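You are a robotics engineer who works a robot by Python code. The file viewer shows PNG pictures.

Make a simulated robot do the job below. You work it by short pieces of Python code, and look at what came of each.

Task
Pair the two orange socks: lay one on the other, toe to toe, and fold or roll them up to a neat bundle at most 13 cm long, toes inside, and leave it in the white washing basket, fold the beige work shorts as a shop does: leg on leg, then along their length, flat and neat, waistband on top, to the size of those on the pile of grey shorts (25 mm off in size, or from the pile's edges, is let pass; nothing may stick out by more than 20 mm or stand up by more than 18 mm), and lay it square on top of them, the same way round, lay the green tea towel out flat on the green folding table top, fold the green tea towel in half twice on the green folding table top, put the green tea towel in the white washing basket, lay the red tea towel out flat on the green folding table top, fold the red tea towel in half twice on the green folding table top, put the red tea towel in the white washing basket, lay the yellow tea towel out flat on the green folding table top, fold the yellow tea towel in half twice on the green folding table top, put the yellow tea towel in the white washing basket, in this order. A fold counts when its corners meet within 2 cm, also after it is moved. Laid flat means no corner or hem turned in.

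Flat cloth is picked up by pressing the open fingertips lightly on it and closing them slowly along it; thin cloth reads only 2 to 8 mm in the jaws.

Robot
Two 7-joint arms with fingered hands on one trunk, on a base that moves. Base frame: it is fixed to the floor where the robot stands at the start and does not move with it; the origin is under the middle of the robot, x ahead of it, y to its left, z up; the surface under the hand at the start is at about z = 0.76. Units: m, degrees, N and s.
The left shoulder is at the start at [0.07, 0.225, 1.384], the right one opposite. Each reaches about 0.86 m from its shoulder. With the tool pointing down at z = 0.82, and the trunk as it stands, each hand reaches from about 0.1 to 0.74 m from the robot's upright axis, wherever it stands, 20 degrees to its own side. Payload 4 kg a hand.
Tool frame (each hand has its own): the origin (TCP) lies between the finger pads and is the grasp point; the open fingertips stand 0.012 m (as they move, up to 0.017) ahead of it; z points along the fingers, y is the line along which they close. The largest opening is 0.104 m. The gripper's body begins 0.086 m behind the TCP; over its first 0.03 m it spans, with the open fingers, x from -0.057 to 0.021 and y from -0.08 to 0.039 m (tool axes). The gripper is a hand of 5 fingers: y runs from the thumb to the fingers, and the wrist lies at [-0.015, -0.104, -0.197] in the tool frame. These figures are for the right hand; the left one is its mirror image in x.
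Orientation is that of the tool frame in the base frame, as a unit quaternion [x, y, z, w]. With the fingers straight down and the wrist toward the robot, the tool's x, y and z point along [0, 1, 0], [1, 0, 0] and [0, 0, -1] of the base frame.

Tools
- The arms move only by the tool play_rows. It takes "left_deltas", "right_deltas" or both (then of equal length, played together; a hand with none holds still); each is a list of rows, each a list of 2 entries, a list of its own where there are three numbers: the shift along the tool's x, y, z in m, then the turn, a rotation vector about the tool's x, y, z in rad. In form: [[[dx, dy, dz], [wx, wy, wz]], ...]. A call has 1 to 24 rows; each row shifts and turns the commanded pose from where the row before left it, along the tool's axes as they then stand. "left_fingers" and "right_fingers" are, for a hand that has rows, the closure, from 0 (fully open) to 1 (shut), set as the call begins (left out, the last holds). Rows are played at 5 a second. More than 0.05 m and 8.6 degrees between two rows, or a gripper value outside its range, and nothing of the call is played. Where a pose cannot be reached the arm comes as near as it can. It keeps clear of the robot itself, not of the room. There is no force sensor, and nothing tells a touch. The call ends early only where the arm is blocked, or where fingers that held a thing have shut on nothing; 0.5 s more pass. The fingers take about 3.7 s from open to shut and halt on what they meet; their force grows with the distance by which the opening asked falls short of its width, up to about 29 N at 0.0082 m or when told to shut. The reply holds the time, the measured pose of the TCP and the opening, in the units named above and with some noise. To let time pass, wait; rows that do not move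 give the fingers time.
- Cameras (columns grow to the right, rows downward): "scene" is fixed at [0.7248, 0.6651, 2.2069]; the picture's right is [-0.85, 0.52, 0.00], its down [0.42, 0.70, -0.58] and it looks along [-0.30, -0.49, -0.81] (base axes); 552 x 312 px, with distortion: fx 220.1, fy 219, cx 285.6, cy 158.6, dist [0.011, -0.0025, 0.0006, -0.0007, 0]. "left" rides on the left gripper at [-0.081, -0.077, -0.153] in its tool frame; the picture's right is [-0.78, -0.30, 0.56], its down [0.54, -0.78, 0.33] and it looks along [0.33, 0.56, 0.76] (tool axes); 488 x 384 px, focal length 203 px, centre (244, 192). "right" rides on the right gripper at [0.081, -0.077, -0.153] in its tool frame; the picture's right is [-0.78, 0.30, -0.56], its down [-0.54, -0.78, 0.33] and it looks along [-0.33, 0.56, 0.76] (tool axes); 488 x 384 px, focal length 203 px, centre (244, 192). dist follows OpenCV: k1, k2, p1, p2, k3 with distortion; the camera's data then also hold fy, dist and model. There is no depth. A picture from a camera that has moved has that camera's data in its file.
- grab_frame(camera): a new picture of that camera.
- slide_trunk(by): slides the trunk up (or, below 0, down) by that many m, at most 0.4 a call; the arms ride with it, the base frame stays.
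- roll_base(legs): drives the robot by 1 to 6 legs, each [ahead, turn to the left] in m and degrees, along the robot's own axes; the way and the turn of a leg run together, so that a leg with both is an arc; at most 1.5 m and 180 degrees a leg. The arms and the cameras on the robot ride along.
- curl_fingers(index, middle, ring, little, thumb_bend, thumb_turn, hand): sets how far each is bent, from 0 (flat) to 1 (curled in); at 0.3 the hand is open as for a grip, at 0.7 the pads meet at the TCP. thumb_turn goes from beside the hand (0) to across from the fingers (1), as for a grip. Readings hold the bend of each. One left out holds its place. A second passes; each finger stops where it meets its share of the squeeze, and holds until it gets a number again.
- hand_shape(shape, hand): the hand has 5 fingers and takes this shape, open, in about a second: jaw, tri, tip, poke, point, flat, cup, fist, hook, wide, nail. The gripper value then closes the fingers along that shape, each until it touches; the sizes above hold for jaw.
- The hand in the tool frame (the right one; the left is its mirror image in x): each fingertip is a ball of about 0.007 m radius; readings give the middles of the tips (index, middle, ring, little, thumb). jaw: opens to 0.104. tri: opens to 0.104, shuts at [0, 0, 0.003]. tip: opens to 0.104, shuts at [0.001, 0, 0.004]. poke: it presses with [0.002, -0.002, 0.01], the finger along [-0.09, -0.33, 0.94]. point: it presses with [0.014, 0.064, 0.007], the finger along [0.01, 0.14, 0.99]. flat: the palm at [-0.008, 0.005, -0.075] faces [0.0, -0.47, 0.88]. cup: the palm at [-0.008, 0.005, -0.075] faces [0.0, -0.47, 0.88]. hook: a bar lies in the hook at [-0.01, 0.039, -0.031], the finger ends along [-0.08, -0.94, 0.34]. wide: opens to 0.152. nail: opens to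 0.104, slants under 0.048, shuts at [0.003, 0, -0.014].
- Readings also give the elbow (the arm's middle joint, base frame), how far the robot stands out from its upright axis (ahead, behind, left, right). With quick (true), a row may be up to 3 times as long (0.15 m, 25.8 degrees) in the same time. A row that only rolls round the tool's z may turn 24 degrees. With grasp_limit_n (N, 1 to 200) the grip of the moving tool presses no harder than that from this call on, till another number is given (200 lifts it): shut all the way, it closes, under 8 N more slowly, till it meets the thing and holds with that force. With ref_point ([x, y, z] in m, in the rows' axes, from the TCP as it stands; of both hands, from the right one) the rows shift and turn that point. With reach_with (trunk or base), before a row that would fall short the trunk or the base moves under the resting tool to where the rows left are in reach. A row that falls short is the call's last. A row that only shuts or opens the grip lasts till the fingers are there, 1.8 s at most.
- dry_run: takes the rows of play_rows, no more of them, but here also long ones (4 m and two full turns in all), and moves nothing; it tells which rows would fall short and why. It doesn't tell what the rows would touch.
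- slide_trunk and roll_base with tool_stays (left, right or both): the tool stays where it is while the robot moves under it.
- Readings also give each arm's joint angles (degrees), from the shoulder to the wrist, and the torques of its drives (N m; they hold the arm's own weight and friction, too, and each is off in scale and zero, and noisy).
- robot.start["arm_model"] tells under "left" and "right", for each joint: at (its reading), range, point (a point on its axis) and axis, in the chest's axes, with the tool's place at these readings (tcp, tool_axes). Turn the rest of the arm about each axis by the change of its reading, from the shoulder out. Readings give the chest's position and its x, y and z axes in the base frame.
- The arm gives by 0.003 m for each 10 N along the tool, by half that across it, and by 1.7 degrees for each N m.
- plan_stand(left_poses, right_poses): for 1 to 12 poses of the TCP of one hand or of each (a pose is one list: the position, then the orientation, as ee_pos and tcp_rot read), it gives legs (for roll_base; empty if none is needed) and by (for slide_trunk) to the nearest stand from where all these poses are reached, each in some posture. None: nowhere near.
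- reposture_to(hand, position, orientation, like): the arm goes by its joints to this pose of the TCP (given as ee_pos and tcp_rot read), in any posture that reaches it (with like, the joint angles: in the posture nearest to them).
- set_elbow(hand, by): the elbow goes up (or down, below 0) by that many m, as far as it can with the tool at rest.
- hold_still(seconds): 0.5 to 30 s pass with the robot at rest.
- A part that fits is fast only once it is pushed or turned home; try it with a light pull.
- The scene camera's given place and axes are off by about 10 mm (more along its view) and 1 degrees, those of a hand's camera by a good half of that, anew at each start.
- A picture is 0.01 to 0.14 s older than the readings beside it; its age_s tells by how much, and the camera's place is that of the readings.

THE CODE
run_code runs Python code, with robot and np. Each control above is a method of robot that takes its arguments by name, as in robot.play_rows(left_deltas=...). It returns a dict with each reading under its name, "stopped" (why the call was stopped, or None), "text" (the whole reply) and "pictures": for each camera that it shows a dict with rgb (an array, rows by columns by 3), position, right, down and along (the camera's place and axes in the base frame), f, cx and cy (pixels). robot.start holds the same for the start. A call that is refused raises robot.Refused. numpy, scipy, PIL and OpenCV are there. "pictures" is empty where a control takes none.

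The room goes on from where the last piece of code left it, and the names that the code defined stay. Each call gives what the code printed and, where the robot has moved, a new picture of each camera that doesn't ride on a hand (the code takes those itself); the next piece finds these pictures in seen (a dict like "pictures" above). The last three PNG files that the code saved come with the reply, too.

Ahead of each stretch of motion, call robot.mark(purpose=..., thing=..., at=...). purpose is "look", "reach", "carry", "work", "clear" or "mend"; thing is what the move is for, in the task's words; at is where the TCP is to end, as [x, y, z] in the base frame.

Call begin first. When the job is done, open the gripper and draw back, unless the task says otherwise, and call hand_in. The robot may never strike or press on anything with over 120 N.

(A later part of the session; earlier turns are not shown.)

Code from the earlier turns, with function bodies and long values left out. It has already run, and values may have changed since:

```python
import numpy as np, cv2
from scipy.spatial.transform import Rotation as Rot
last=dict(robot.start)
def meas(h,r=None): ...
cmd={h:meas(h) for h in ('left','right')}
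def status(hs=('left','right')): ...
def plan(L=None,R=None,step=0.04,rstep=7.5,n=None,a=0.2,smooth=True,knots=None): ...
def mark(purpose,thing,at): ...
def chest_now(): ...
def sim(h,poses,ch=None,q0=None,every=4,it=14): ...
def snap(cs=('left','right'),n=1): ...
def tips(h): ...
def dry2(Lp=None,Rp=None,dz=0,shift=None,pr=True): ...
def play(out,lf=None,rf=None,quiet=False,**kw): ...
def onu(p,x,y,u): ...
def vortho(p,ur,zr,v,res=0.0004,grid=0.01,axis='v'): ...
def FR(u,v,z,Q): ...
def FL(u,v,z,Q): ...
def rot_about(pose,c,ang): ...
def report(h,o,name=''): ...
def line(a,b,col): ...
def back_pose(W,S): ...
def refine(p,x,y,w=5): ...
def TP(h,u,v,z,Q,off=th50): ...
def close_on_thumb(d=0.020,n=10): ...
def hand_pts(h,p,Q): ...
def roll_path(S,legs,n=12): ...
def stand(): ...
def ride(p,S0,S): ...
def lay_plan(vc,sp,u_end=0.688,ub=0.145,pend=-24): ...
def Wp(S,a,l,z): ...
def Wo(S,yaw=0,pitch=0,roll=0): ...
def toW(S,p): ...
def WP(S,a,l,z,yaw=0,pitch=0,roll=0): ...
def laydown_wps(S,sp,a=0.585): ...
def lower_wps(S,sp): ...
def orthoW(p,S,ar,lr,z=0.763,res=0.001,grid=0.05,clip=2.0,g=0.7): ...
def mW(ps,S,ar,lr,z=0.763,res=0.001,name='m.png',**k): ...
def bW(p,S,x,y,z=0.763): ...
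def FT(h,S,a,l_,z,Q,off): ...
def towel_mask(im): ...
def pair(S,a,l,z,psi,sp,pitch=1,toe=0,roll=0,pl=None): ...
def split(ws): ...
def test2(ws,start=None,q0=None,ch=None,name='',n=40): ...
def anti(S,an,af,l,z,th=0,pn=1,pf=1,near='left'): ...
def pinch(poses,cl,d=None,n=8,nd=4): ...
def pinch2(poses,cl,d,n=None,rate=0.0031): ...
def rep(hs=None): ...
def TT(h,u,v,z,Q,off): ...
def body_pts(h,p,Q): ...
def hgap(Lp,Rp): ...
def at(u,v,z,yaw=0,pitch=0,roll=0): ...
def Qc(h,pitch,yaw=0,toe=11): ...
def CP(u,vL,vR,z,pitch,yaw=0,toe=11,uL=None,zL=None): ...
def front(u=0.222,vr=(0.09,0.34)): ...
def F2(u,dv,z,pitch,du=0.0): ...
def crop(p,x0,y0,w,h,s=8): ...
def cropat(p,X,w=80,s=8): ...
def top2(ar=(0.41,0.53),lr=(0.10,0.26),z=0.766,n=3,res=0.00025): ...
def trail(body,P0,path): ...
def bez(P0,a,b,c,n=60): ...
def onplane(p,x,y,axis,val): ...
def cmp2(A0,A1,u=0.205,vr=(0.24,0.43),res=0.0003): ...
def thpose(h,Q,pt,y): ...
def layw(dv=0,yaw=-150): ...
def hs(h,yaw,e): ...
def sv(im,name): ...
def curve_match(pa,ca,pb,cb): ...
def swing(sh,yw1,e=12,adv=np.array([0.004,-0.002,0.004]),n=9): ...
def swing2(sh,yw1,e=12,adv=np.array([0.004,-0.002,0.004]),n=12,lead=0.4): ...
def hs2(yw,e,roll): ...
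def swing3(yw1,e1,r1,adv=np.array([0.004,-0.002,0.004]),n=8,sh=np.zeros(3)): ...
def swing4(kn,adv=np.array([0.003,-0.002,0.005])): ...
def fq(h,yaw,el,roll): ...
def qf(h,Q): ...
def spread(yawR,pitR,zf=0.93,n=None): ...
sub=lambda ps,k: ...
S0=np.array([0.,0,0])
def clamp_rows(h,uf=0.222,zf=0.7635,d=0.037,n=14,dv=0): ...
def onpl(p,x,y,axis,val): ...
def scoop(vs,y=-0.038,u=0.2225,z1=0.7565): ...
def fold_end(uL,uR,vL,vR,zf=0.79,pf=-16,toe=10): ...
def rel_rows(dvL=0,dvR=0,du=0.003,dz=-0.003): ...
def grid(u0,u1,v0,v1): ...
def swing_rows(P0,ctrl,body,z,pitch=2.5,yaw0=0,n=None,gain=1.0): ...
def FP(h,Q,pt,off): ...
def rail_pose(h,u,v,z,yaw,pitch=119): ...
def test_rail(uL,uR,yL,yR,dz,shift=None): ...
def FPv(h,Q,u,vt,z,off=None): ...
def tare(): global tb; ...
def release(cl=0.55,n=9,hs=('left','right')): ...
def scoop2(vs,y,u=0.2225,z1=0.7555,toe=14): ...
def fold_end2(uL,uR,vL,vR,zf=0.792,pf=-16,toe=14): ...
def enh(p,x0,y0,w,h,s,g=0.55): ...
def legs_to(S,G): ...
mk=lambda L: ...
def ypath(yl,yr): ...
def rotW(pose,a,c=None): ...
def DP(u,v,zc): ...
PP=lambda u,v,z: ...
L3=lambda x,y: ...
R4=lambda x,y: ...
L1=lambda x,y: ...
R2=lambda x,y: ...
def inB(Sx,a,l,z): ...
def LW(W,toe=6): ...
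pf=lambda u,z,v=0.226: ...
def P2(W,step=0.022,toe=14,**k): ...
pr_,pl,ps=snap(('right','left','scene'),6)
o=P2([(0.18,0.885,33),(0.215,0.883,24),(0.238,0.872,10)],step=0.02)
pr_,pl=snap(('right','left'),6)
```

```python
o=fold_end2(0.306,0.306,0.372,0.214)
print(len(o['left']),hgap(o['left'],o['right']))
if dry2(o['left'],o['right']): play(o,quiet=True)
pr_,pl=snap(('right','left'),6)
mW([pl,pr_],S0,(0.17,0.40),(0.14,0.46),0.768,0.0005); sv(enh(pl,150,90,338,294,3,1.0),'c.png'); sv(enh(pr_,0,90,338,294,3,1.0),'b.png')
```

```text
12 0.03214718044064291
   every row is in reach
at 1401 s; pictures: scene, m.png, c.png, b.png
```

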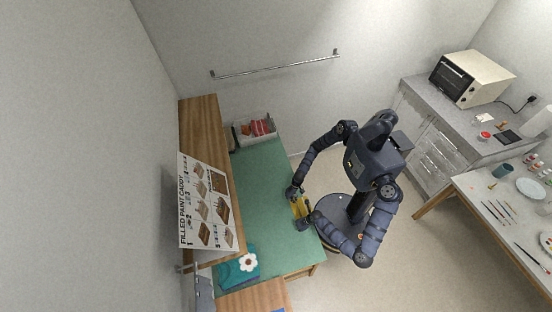

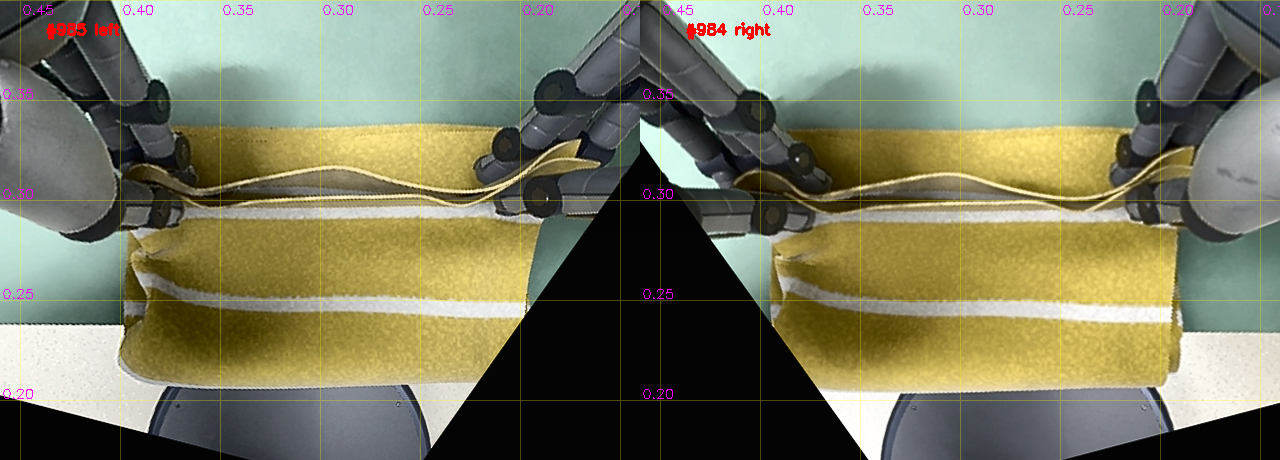

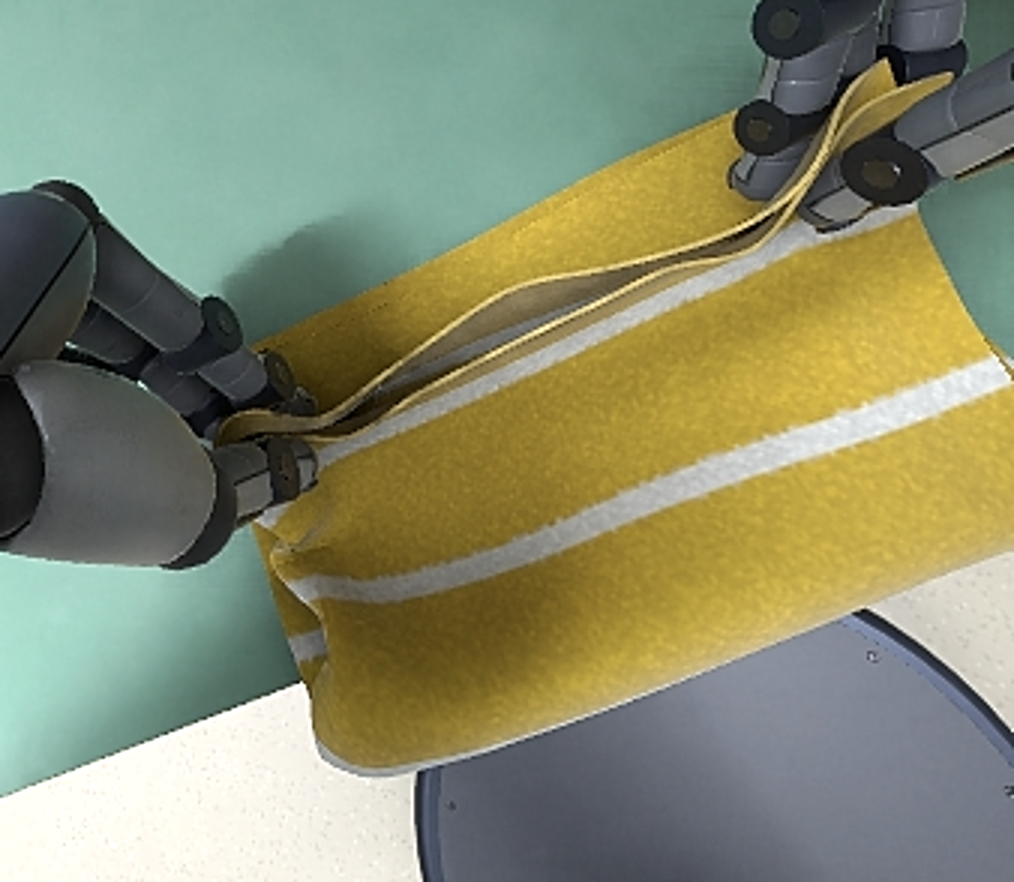

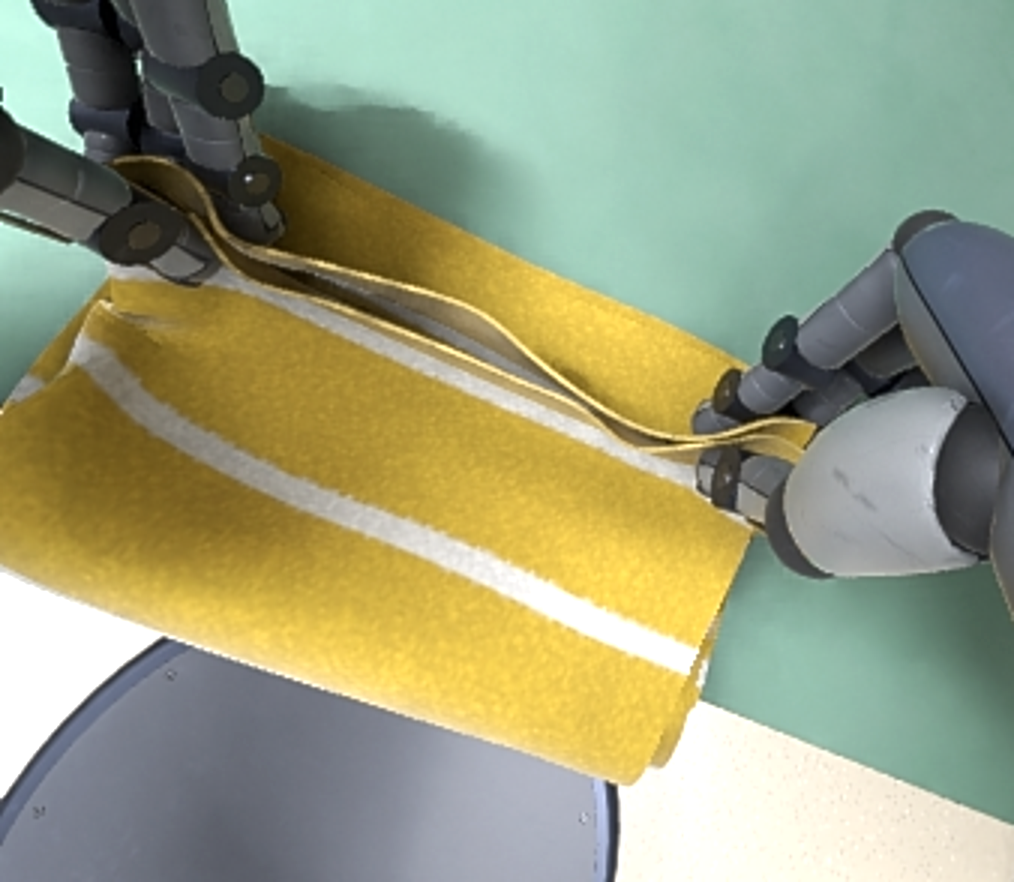

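```python
play({h:[(cmd[h][0]+[0,-0.003,0],cmd[h][1])] for h in ('left','right')},quiet=True)
mark('clear','yellow tea towel',cmd['left'][0]+[0.012,0,0.045])
release()
pr_,pl=snap(('right','left'),6)
mW([pl,pr_],S0,(0.17,0.40),(0.14,0.46),0.768,0.0005); sv(enh(pl,150,90,338,294,3,1.0),'c.png'); sv(enh(pr_,0,90,338,294,3,1.0),'b.png')
```

```text
every row is in reach
at 1404 s; pictures: scene, m.png, c.png, b.png
```

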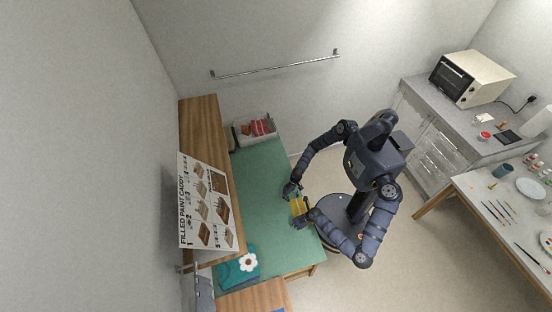

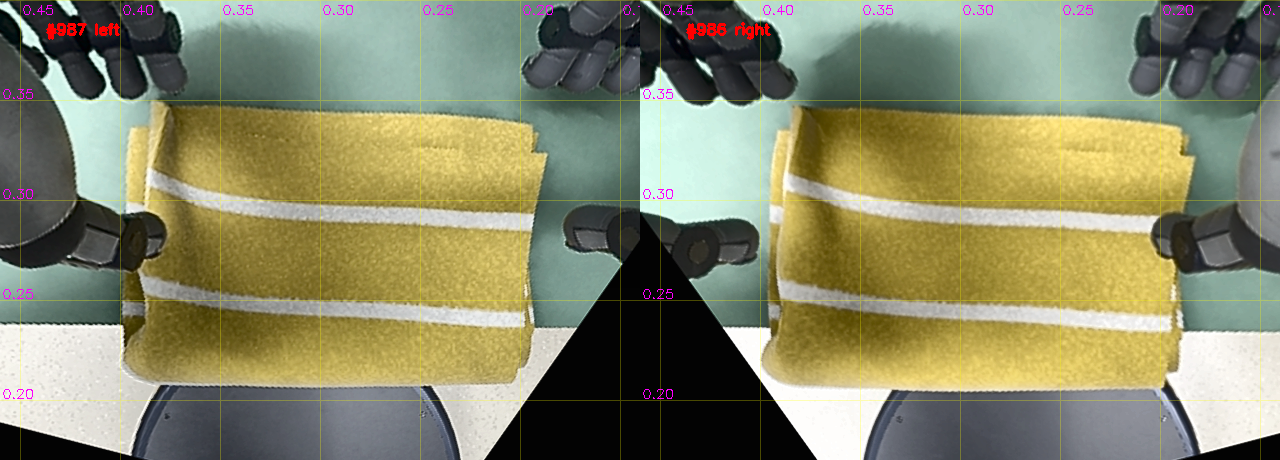

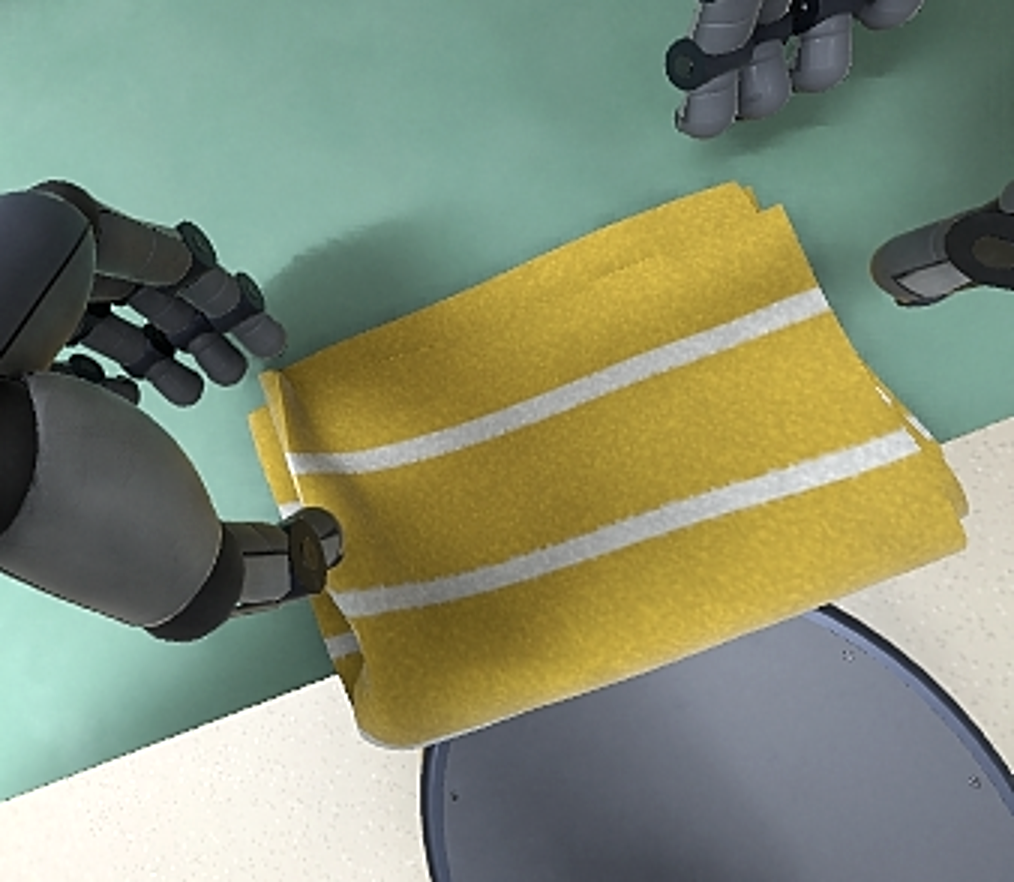

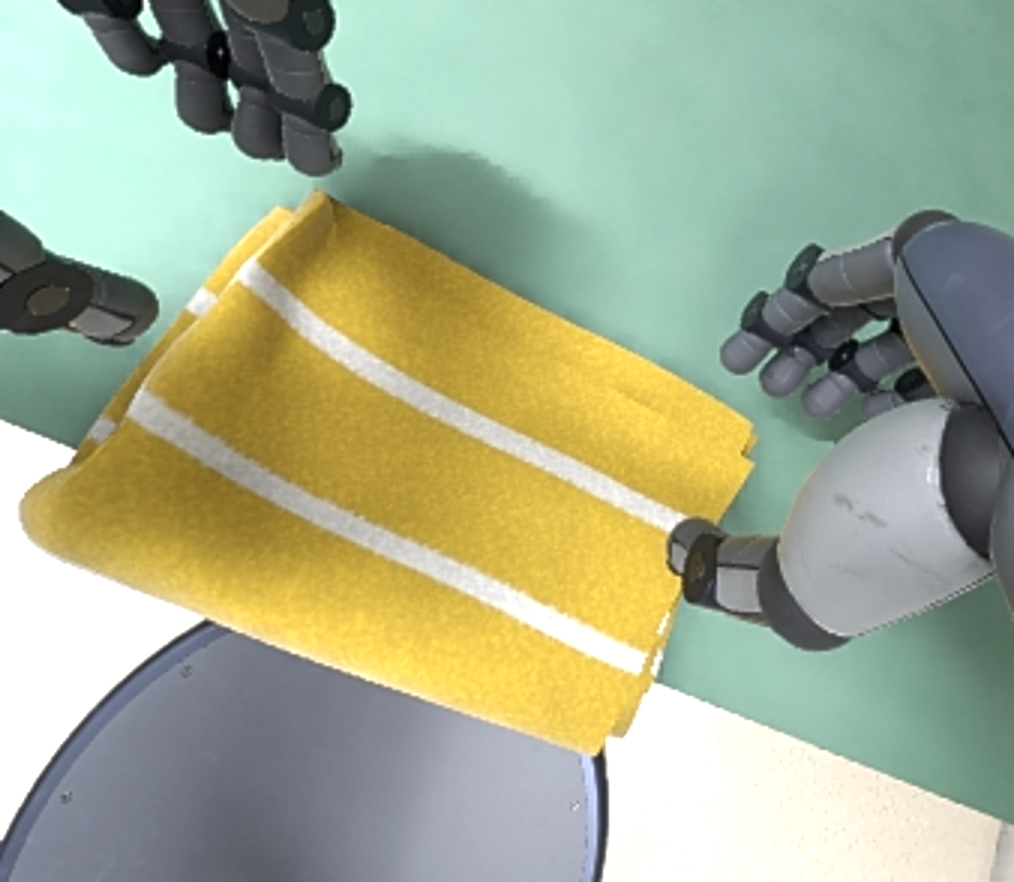

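```python
Qf=Qc('right',-19,0,8); offR=np.array(last['right_fingertips'][1])
pf=lambda u,z,v=0.213:FP('right',Qf,(u,v,z),offR)
print((pf(0.30,0.7735)[0]+np.array(last['right_fingertips'])@Qf.T).round(4))
Lw=[(np.array([0.275,0.378,0.862]),Qc('left',10,0,14)),(np.array([0.205,0.376,0.845]),Qc('left',46,0,14))]
o=plan(Lw,[pf(0.312,0.805),pf(0.30,0.782)],step=0.03,rstep=7.5); print(len(o['left']),hgap(o['left'],o['right']))
tailR=[pf(0.30,0.7735),pf(0.303,0.7735,0.2145),pf(0.306,0.7735,0.216)]
mark('work','yellow tea towel',tailR[-1][0])
if hgap(o['left'],o['right'])>0.005 and dry2(o['left']+[o['left'][-1]]*3,o['right']+tailR):
    play({'left':o['left']+[o['left'][-1]]*3,'right':o['right']+tailR},lf=0.36,quiet=True)
pr_,pl=snap(('right','left'),6)
mW([pl,pr_],S0,(0.17,0.40),(0.14,0.46),0.769,0.0005); sv(enh(pl,150,130,338,254,3,1.0),'c.png'); sv(enh(pr_,120,130,200,200,5,1.0),'b.png'); print(tips('right').round(4))
```

```text
[[0.2988 0.2303 0.777 ]
 [0.3    0.213  0.7735]
 [0.299  0.1961 0.7733]
 [0.3047 0.1796 0.7835]
 [0.2415 0.2239 0.7955]]
11 0.03202482099310661
   every row is in reach
[[0.3061 0.2352 0.7771]
 [0.3073 0.2179 0.7735]
 [0.3062 0.201  0.7733]
 [0.3119 0.1845 0.7835]
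 [0.2487 0.2289 0.7953]]
at 1407 s; pictures: scene, m.png, c.png, b.png
```

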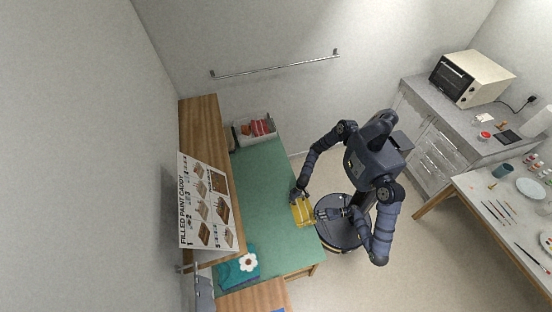

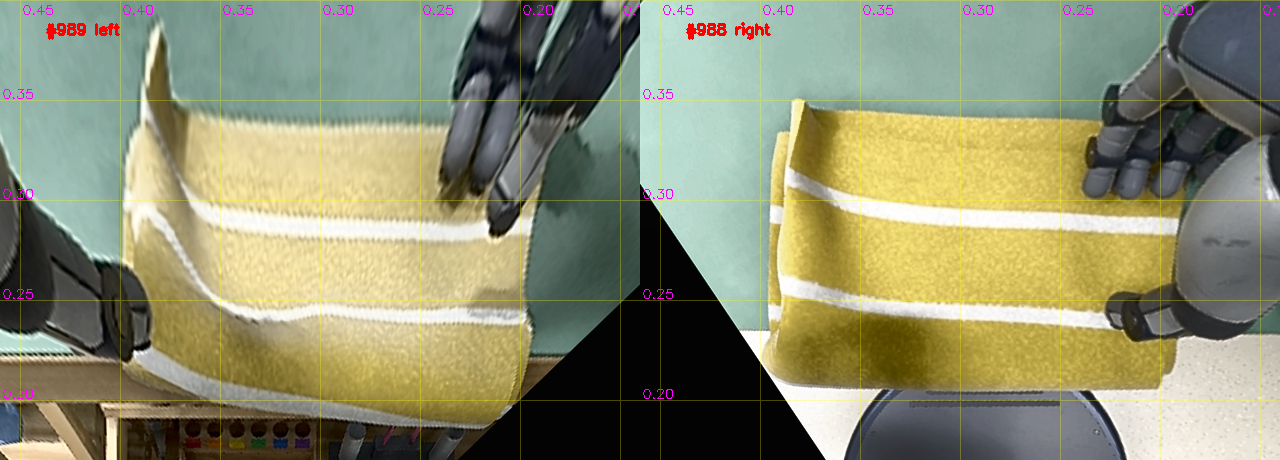

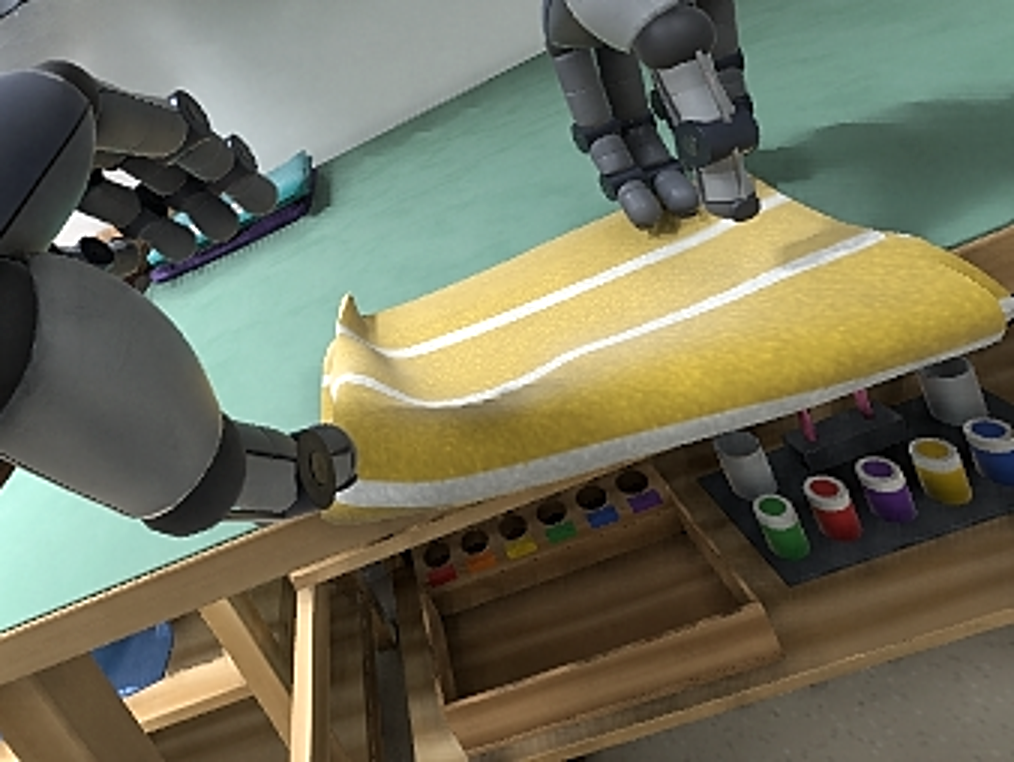

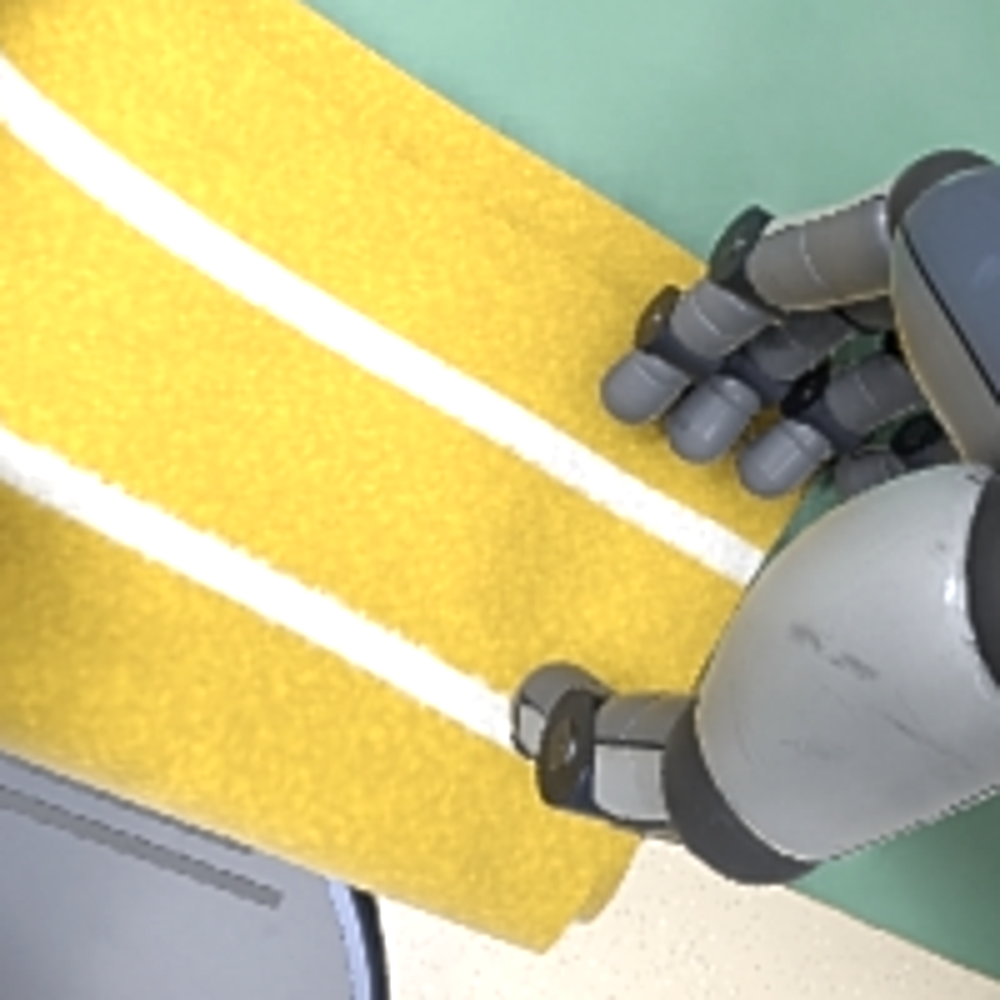

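```python
tare()
play({'right':[pf(0.306,0.7703,0.216),pf(0.309,0.7703,0.2175),pf(0.312,0.7703,0.219)]},quiet=True)
pr_,pl=snap(('right','left'),6)
mW([pl,pr_],S0,(0.17,0.40),(0.14,0.46),0.769,0.0005); sv(enh(pr_,120,130,200,200,5,1.0),'b.png'); rep(['right'])
```

```text
right F [ 1.3  0.8 -1.5] dz mm 0.1 [[0.3117, 0.2376, 0.774], [0.3113, 0.2214, 0.7709], [0.2543, 0.2314, 0.7923]]
at 1408 s; pictures: scene, m.png, b.png
```

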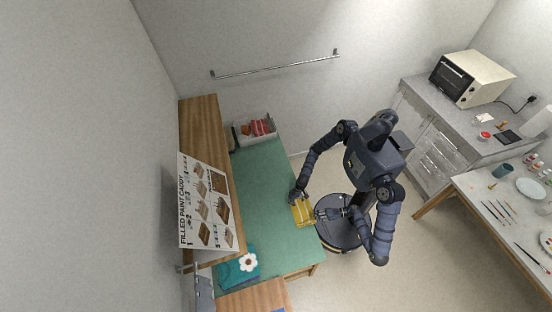

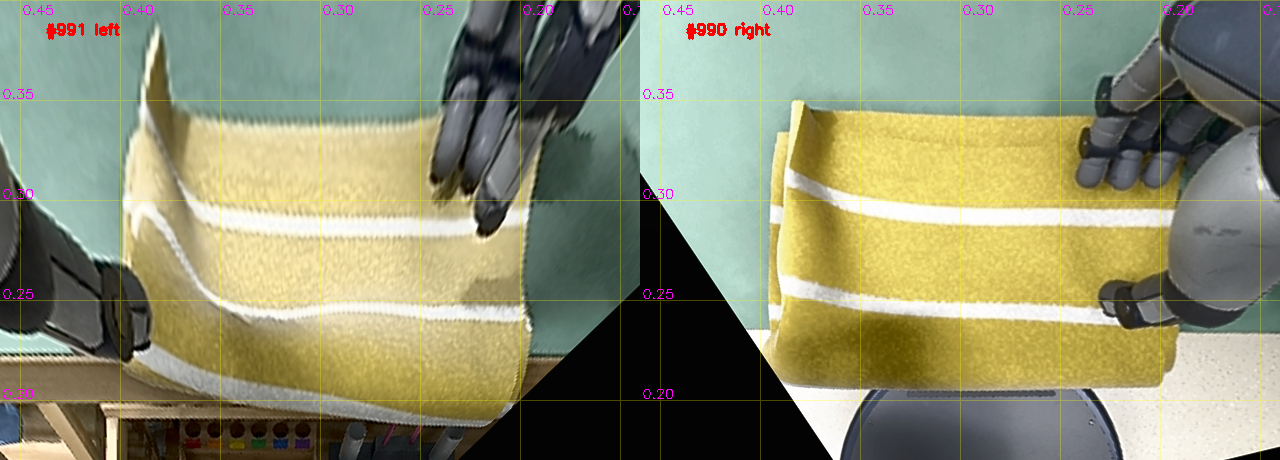

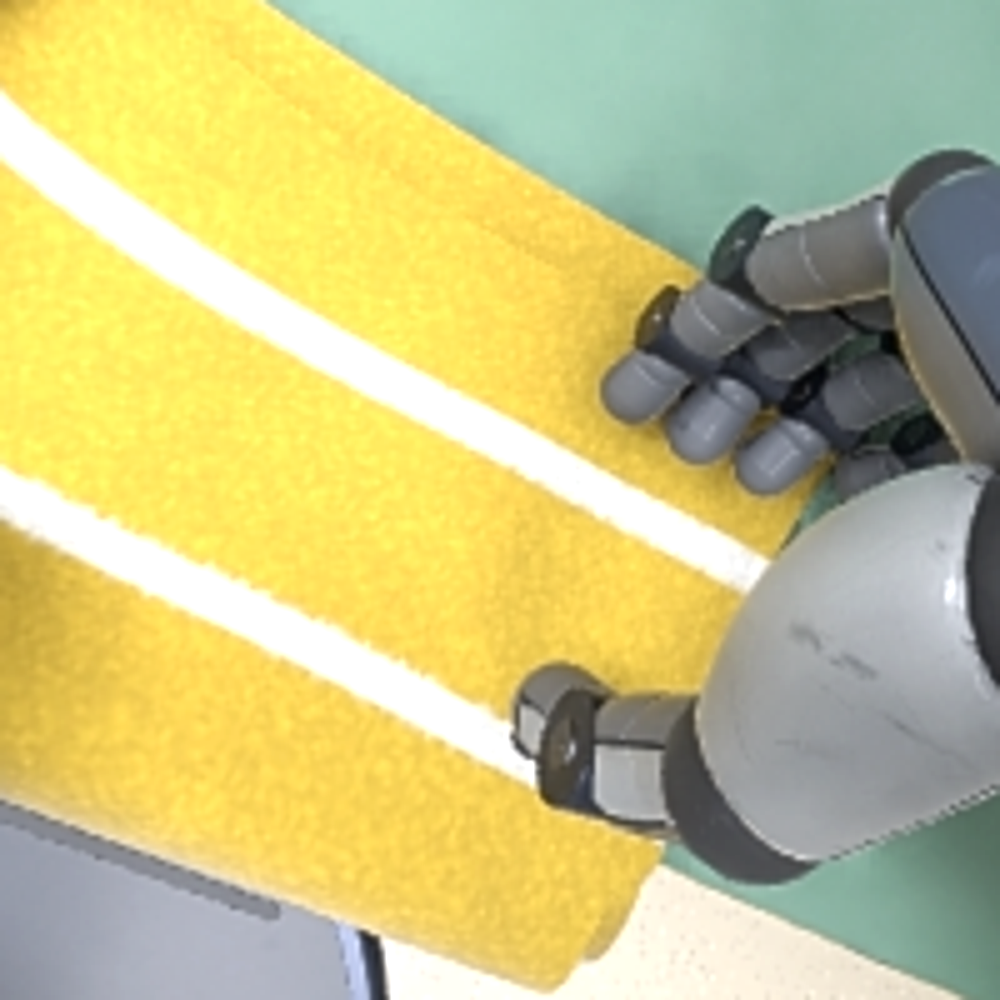

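```python
play({'right':[pf(0.315,0.7712,0.2205),pf(0.318,0.7712,0.222),pf(0.318,0.782,0.222),pf(0.316,0.80,0.221),pf(0.310,0.822,0.22)]},quiet=True)
pr_,pl=snap(('right','left'),6)
mW([pr_],S0,(0.17,0.40),(0.14,0.46),0.767,0.0004); sv(crop(pr_,215,195,70,70,12),'b.png')
```

```text
at 1410 s; pictures: scene, m.png, b.png
```

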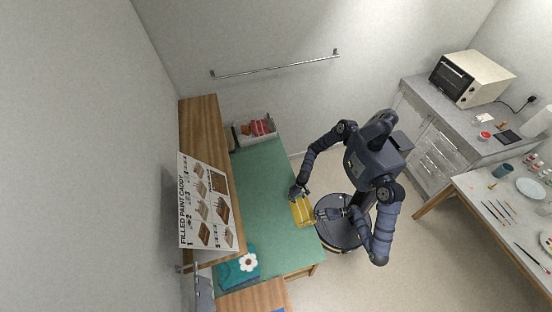

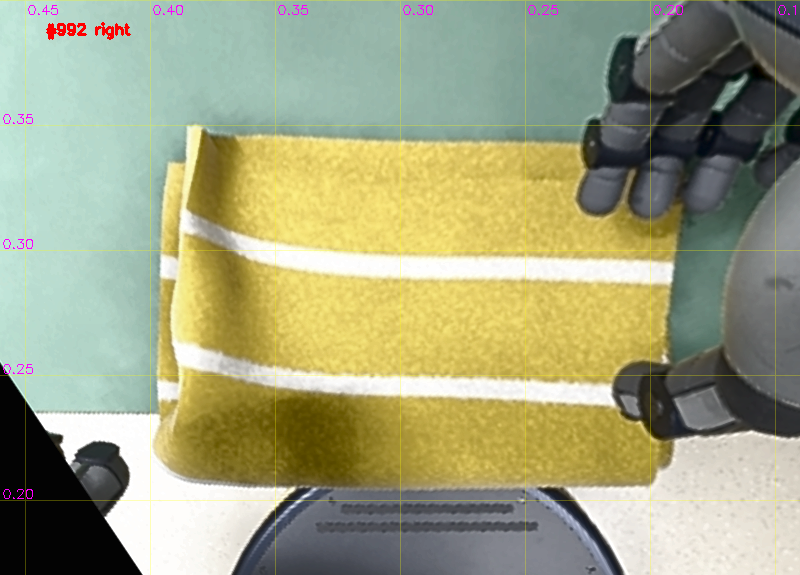

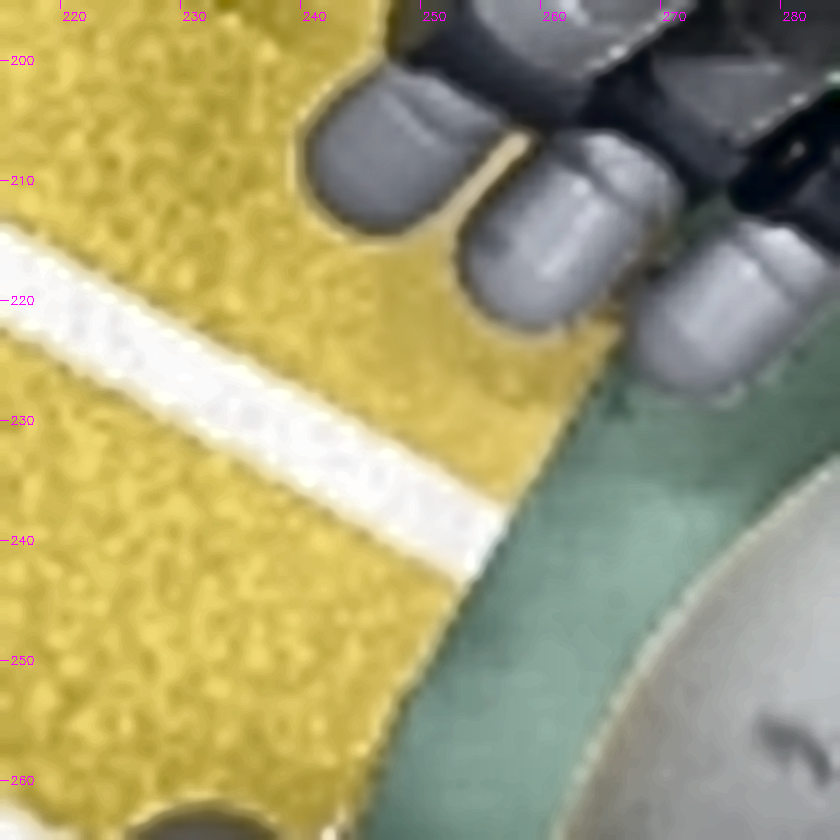

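```python
mark('reach','yellow tea towel',(0.225,0.225,0.775))
Rw=[(np.array([0.262,0.222,0.858]),Qc('right',8,0,12)),(np.array([0.205,0.222,0.845]),Qc('right',46,0,14))]
o=plan(None,Rw,step=0.03); n=len(o['right']); print(n,hgap([cmd['left']]*n,o['right']))
if dry2(None,o['right']):
    play({'right':o['right'][:5]},rf=0.36,quiet=True)
    pr_,=snap(('right',),8); pK=pr_
    play({'right':o['right'][5:]},quiet=True)
mW([pK],S0,(0.17,0.40),(0.14,0.46),0.767,0.0004)
pr_,pl=snap(('right','left'),6)
sv(enh(pl,150,130,338,254,3,1.0),'c.png'); sv(enh(pr_,0,130,338,254,3,1.0),'b.png')
```

```text
11 0.02814718044064296
   every row is in reach
at 1413 s; pictures: scene, m.png, c.png, b.png
```

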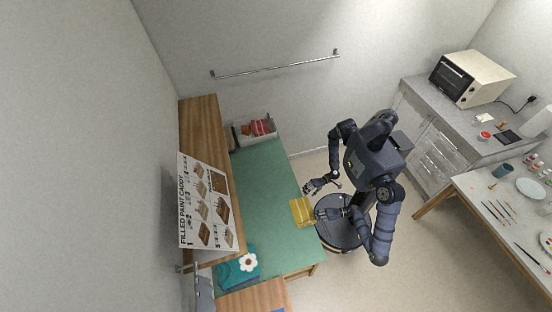

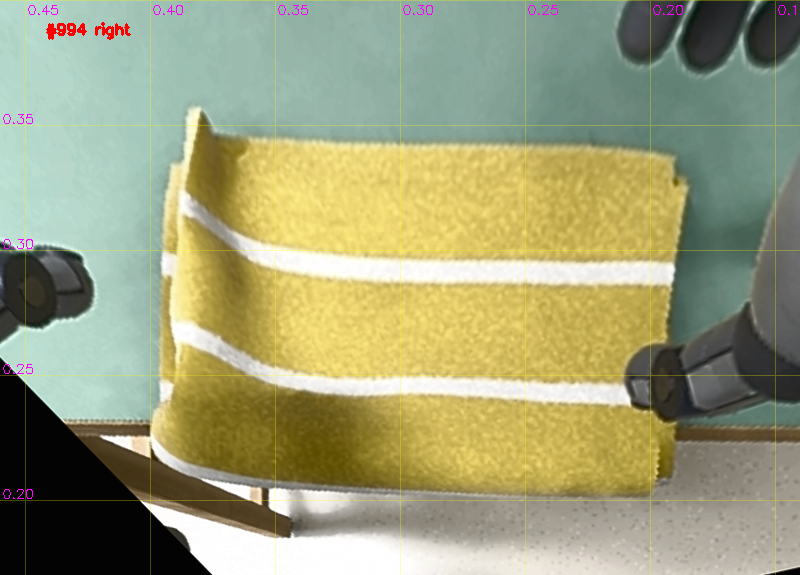

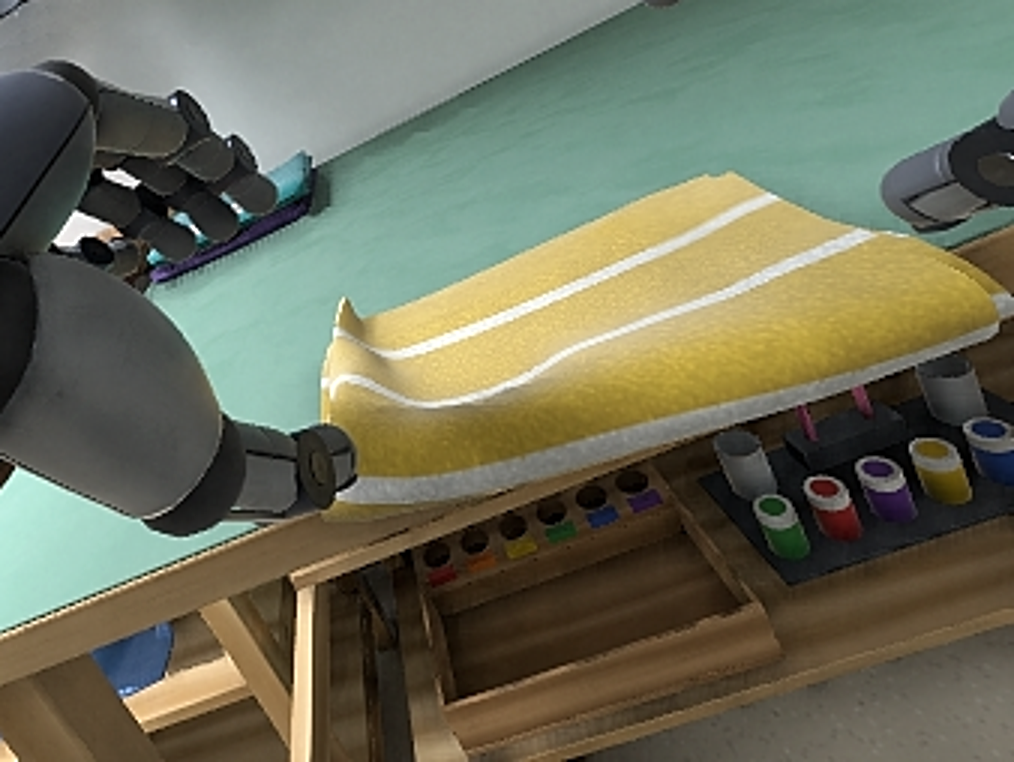

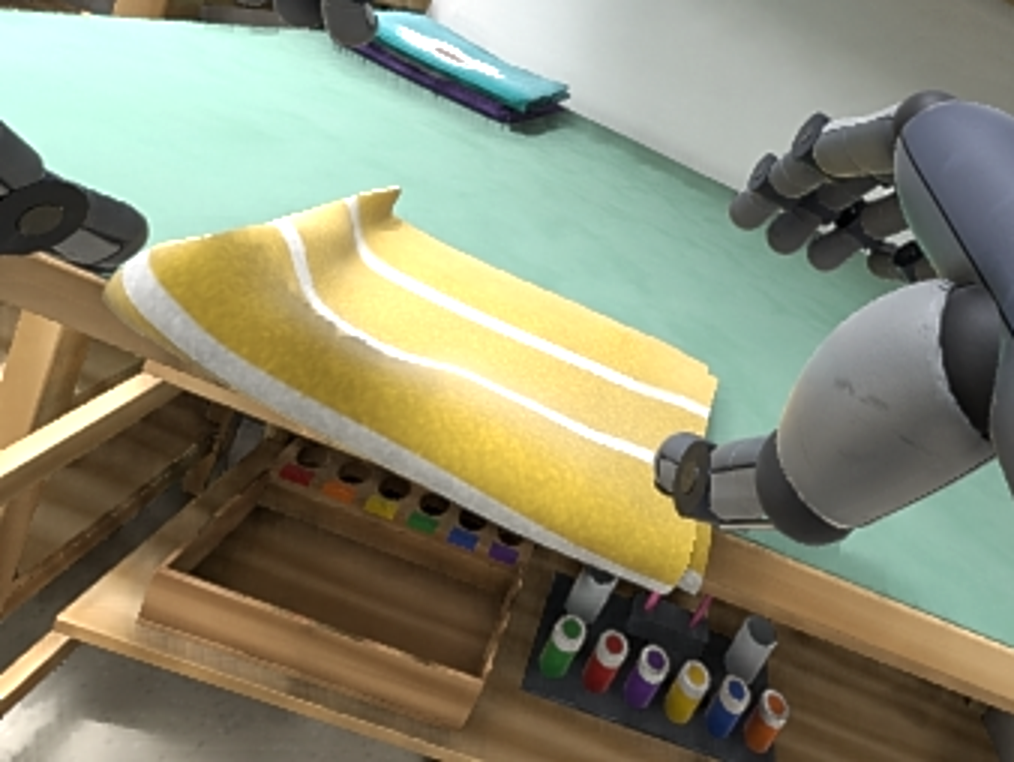

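```python
vs={'left':0.362,'right':0.221}
def scoop3(vs,y,pitch,toe,u=0.2228,z1=0.7555):
    W={}
    for h in vs:
        Q=Qc(h,pitch,0,toe)
        W[h]=[thpose(h,Qc(h,(46+pitch)/2+6,0,toe),[0.180,vs[h],0.76],y),thpose(h,Q,[0.186,vs[h],0.728],y),thpose(h,Q,[u-0.003,vs[h],0.7265],y),thpose(h,Q,[u,vs[h],0.738],y),thpose(h,Q,[u-0.001,vs[h],z1],y)]
    return plan(L=W['left'],R=W['right'],step=0.022,rstep=7,smooth=False)
for pitch in (78,72):
    o=scoop3(vs,-0.044,pitch,15); print(pitch,len(o['left']),hgap(o['left'],o['right']))
    ex={h:o[h]+[(o[h][-1][0]-o[h][-1][1][:,1]*0.034,o[h][-1][1])] for h in o}
    dry2(ex['left'],ex['right'])
    for h in ex: sim(h,ex[h],every=20)
```

```text
78 12 0.02277082185643836
   every row is in reach
0 [0.2  0.38 0.84] [ -0.  47. -14.] err 0.000 [  20.   45. -101.  120.  -75.  -82.  116.] elb [0.01 0.73 1.  ] wr [-0.    0.44  0.9 ]
12 [0.22 0.36 0.77] [  0.  78. -15.] err 0.000 [   6.   25.  -85.   70. -114.  -91.  143.] elb [-0.03  0.63  0.93] wr [0.02 0.43 0.7 ]
0 [0.2  0.22 0.84] [ 0. 47. 14.] err 0.000 [-12.  36. -63. 118. -86. -57. 108.] elb [-0.12 -0.12  0.97] wr [-0.    0.16  0.9 ]
12 [0.22 0.22 0.77] [-0. 78. 15.] err 0.000 [   6.   23.  -84.   69. -115.  -90.  142.] elb [-0.03 -0.05  0.93] wr [0.02 0.15 0.7 ]
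72 11 0.022770821856438306
   every row is in reach
0 [0.2  0.38 0.84] [ -0.  47. -14.] err 0.000 [  20.   45. -101.  120.  -75.  -82.  116.] elb [0.01 0.73 1.  ] wr [-0.    0.44  0.89]
11 [0.22 0.36 0.77] [  0.  72. -15.] err 0.000 [   5.   28.  -84.   77. -111.  -85.  141.] elb [-0.04  0.65  0.94] wr [0.01 0.43 0.72]
0 [0.2  0.22 0.84] [ 0. 47. 14.] err 0.000 [-12.  36. -63. 118. -86. -57. 108.] elb [-0.12 -0.12  0.97] wr [-0.    0.16  0.89]
11 [0.22 0.22 0.77] [-0. 72. 15.] err 0.000 [   4.   26.  -83.   76. -111.  -84.  140.] elb [-0.04 -0.07  0.93] wr [0.01 0.15 0.72]
at 1413 s; pictures: scene
```

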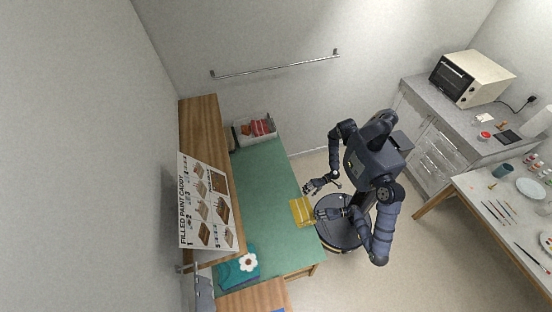

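```python
def shiftS(Sx,zc):
    c,C=chest_now(); h0=stand()[2]; return (np.array([Sx[0],Sx[1],zc]),Rot.from_euler('z',Sx[2]-h0,degrees=True).as_matrix()@C)
def BK(v,zR,zL,p,yaw=-90,uc=0.4075,half=0.0705,toe=15):
    e=np.array([-np.sin(np.radians(yaw)),np.cos(np.radians(yaw)),0]); c=np.array([uc,v,0])
    return ((c+e*half+[0,0,zL],Qc('left',p,yaw,toe)),(c-e*half+[0,0,zR],Qc('right',p,yaw,toe)))
layW=[(-0.46,0.97,0.97,16),(-0.475,0.915,0.92,10),(-0.53,0.88,0.89,2),(-0.57,0.845,0.865,-4),(-0.595,0.825,0.85,-5)]
for Sx in ((0.07,-0.06,-58),(0.07,-0.06,-70),(0.07,-0.12,-62),(0.07,0.0,-66)):
  for zc in (1.28,):
    c,C=chest_now(); sh=shiftS(Sx,zc); tf=lambda P:(C@sh[1].T@(P[0]-sh[0])+c,C@sh[1].T@P[1])
    a=[BK(*w) for w in layW]
    start=[CP(0.26,0.362,0.221,0.86,40,toe=15)]
    o=plan([start[0][0]]+[tf(x[0]) for x in a],[start[0][1]]+[tf(x[1]) for x in a],step=0.045)
    print(Sx,zc,len(o['left']),'rel',(tf(a[-1][0])[0]-c).round(2),(tf(a[-1][1])[0]-c).round(2)); dry2(o['left'],o['right'])
    for h in o: sim(h,o[h],every=50)
```

```text
(0.07, -0.06, -58) 1.28 16 rel [ 0.67  0.06 -0.43] [ 0.6  -0.06 -0.45]
   every row is in reach
0 [0.21 0.37 0.85] [  0.  45. -14.] err 0.000 [  21.   45. -100.  121.  -72.  -81.  115.] elb [0.02 0.73 1.01] wr [0.   0.44 0.9 ]
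15 [0.53 0.35 0.81] [-32.  -5. -15.] err 0.000 [ 65.  15. -84.  43.  94. -41.  -9.] elb [0.23 0.58 1.1 ] wr [0.49 0.45 1.  ]
0 [0.21 0.22 0.85] [-0. 45. 14.] err 0.000 [-12.  36. -62. 120. -82. -56. 105.] elb [-0.11 -0.12  0.97] wr [0.   0.16 0.9 ]
15 [0.46 0.23 0.78] [-32.  -5.  15.] err 0.000 [ 25.   3. -35.  80.  -8. -74.  73.] elb [0.09 0.05 0.95] wr [0.35 0.22 0.98]
(0.07, -0.06, -70) 1.28 19 rel [ 0.64  0.2  -0.43] [ 0.59  0.07 -0.45]
   every row is in reach
0 [0.21 0.37 0.85] [  0.  46. -14.] err 0.000 [  21.   45. -101.  121.  -72.  -81.  115.] elb [0.02 0.73 1.01] wr [0.   0.44 0.9 ]
18 [0.51 0.49 0.81] [-20.  -5. -15.] err 0.000 [ 61.  37. -80.  63.  86. -39.   4.] elb [0.18 0.69 1.1 ] wr [0.45 0.58 1.  ]
0 [0.21 0.22 0.85] [-0. 46. 14.] err 0.000 [-12.  36. -63. 120. -83. -56. 105.] elb [-0.12 -0.12  0.97] wr [0.   0.16 0.9 ]
18 [0.46 0.35 0.78] [-20.  -5.  15.] err 0.000 [ 37.  -3. -53.  66.   0. -69.  79.] elb [0.14 0.1  0.98] wr [0.35 0.32 0.98]
(0.07, -0.12, -62) 1.28 15 rel [ 0.61  0.14 -0.43] [ 0.54  0.01 -0.45]
   every row is in reach
0 [0.21 0.37 0.85] [  0.  45. -14.] err 0.000 [  21.   45. -100.  121.  -71.  -81.  115.] elb [0.02 0.73 1.01] wr [0.   0.44 0.9 ]
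14 [0.47 0.42 0.81] [-28.  -5. -15.] err 0.000 [ 64.  35. -89.  70.  85. -36.   8.] elb [0.19 0.68 1.11] wr [0.43 0.52 1.  ]
0 [0.21 0.22 0.85] [-0. 45. 14.] err 0.000 [-12.  36. -62. 120. -82. -55. 105.] elb [-0.11 -0.12  0.97] wr [0.01 0.16 0.9 ]
14 [0.41 0.3  0.78] [-28.  -5.  15.] err 0.000 [ 22.  -1. -41.  84. -12. -78.  76.] elb [0.07 0.08 0.94] wr [0.3  0.28 0.98]
(0.07, 0.0, -66) 1.28 17 rel [ 0.71  0.13 -0.43] [ 0.65  0.   -0.45]
   every row is in reach
0 [0.21 0.37 0.85] [  0.  45. -14.] err 0.000 [  21.   45. -101.  121.  -72.  -81.  115.] elb [0.02 0.73 1.01] wr [0.   0.44 0.9 ]
16 [0.57 0.42 0.81] [-24.  -5. -15.] err 0.000 [ 65.  13. -77.  27.  97. -44. -18.] elb [0.23 0.57 1.11] wr [0.52 0.51 1.  ]
0 [0.21 0.22 0.85] [-0. 45. 14.] err 0.000 [-12.  36. -62. 120. -83. -56. 105.] elb [-0.12 -0.12  0.97] wr [0.   0.16 0.9 ]
16 [0.52 0.29 0.78] [-24.  -5.  15.] err 0.000 [ 41.  -1. -46.  58.   3. -64.  74.] elb [0.16 0.08 1.  ] wr [0.41 0.26 0.98]
at 1413 s; pictures: scene
```

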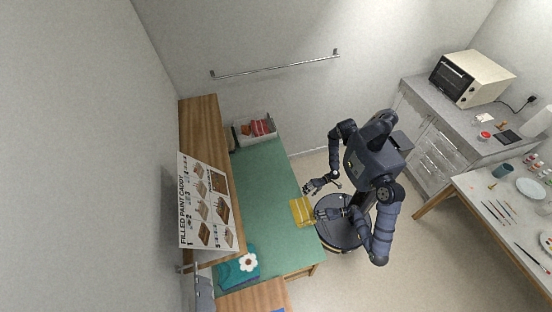

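```python
mark('reach','yellow tea towel',(0.225,0.362,0.77))
o=scoop3(vs,-0.044,78,15)
if dry2(o['left'],o['right']): tare(); play(o,lf=0.31,rf=0.31,quiet=True)
rep(); pr_,pl=snap(('right','left'),4)
sv(enh(pr_,100,140,220,190,4,1.0),'b.png'); sv(enh(pl,168,140,220,190,4,1.0),'c.png'); print(last['left_fingertips'],last['right_fingertips'])
```

```text
every row is in reach
left F [ 1.8 -2.8 -3.1] dz mm -0.0 [[0.2394, 0.3557, 0.8403], [0.2432, 0.3721, 0.8399], [0.2208, 0.362, 0.7556]]
right F [ 6.3  2.3 -4.5] dz mm -0.0 [[0.2403, 0.2281, 0.8403], [0.2447, 0.2126, 0.8391], [0.2229, 0.2224, 0.755]]
[[-0.0056, 0.0427, 0.0042], [0.0112, 0.0431, 0.0037], [0.0263, 0.0421, 0.0003], [0.0419, 0.0411, -0.0116], [0.0003, -0.044, 0.0024]] [[0.0054, 0.0426, 0.0037], [-0.0108, 0.0424, 0.0041], [-0.0265, 0.043, 0.0008], [-0.0425, 0.0441, -0.0131], [-0.0005, -0.0444, 0.0031]]
at 1415 s; pictures: scene, b.png, c.png
```

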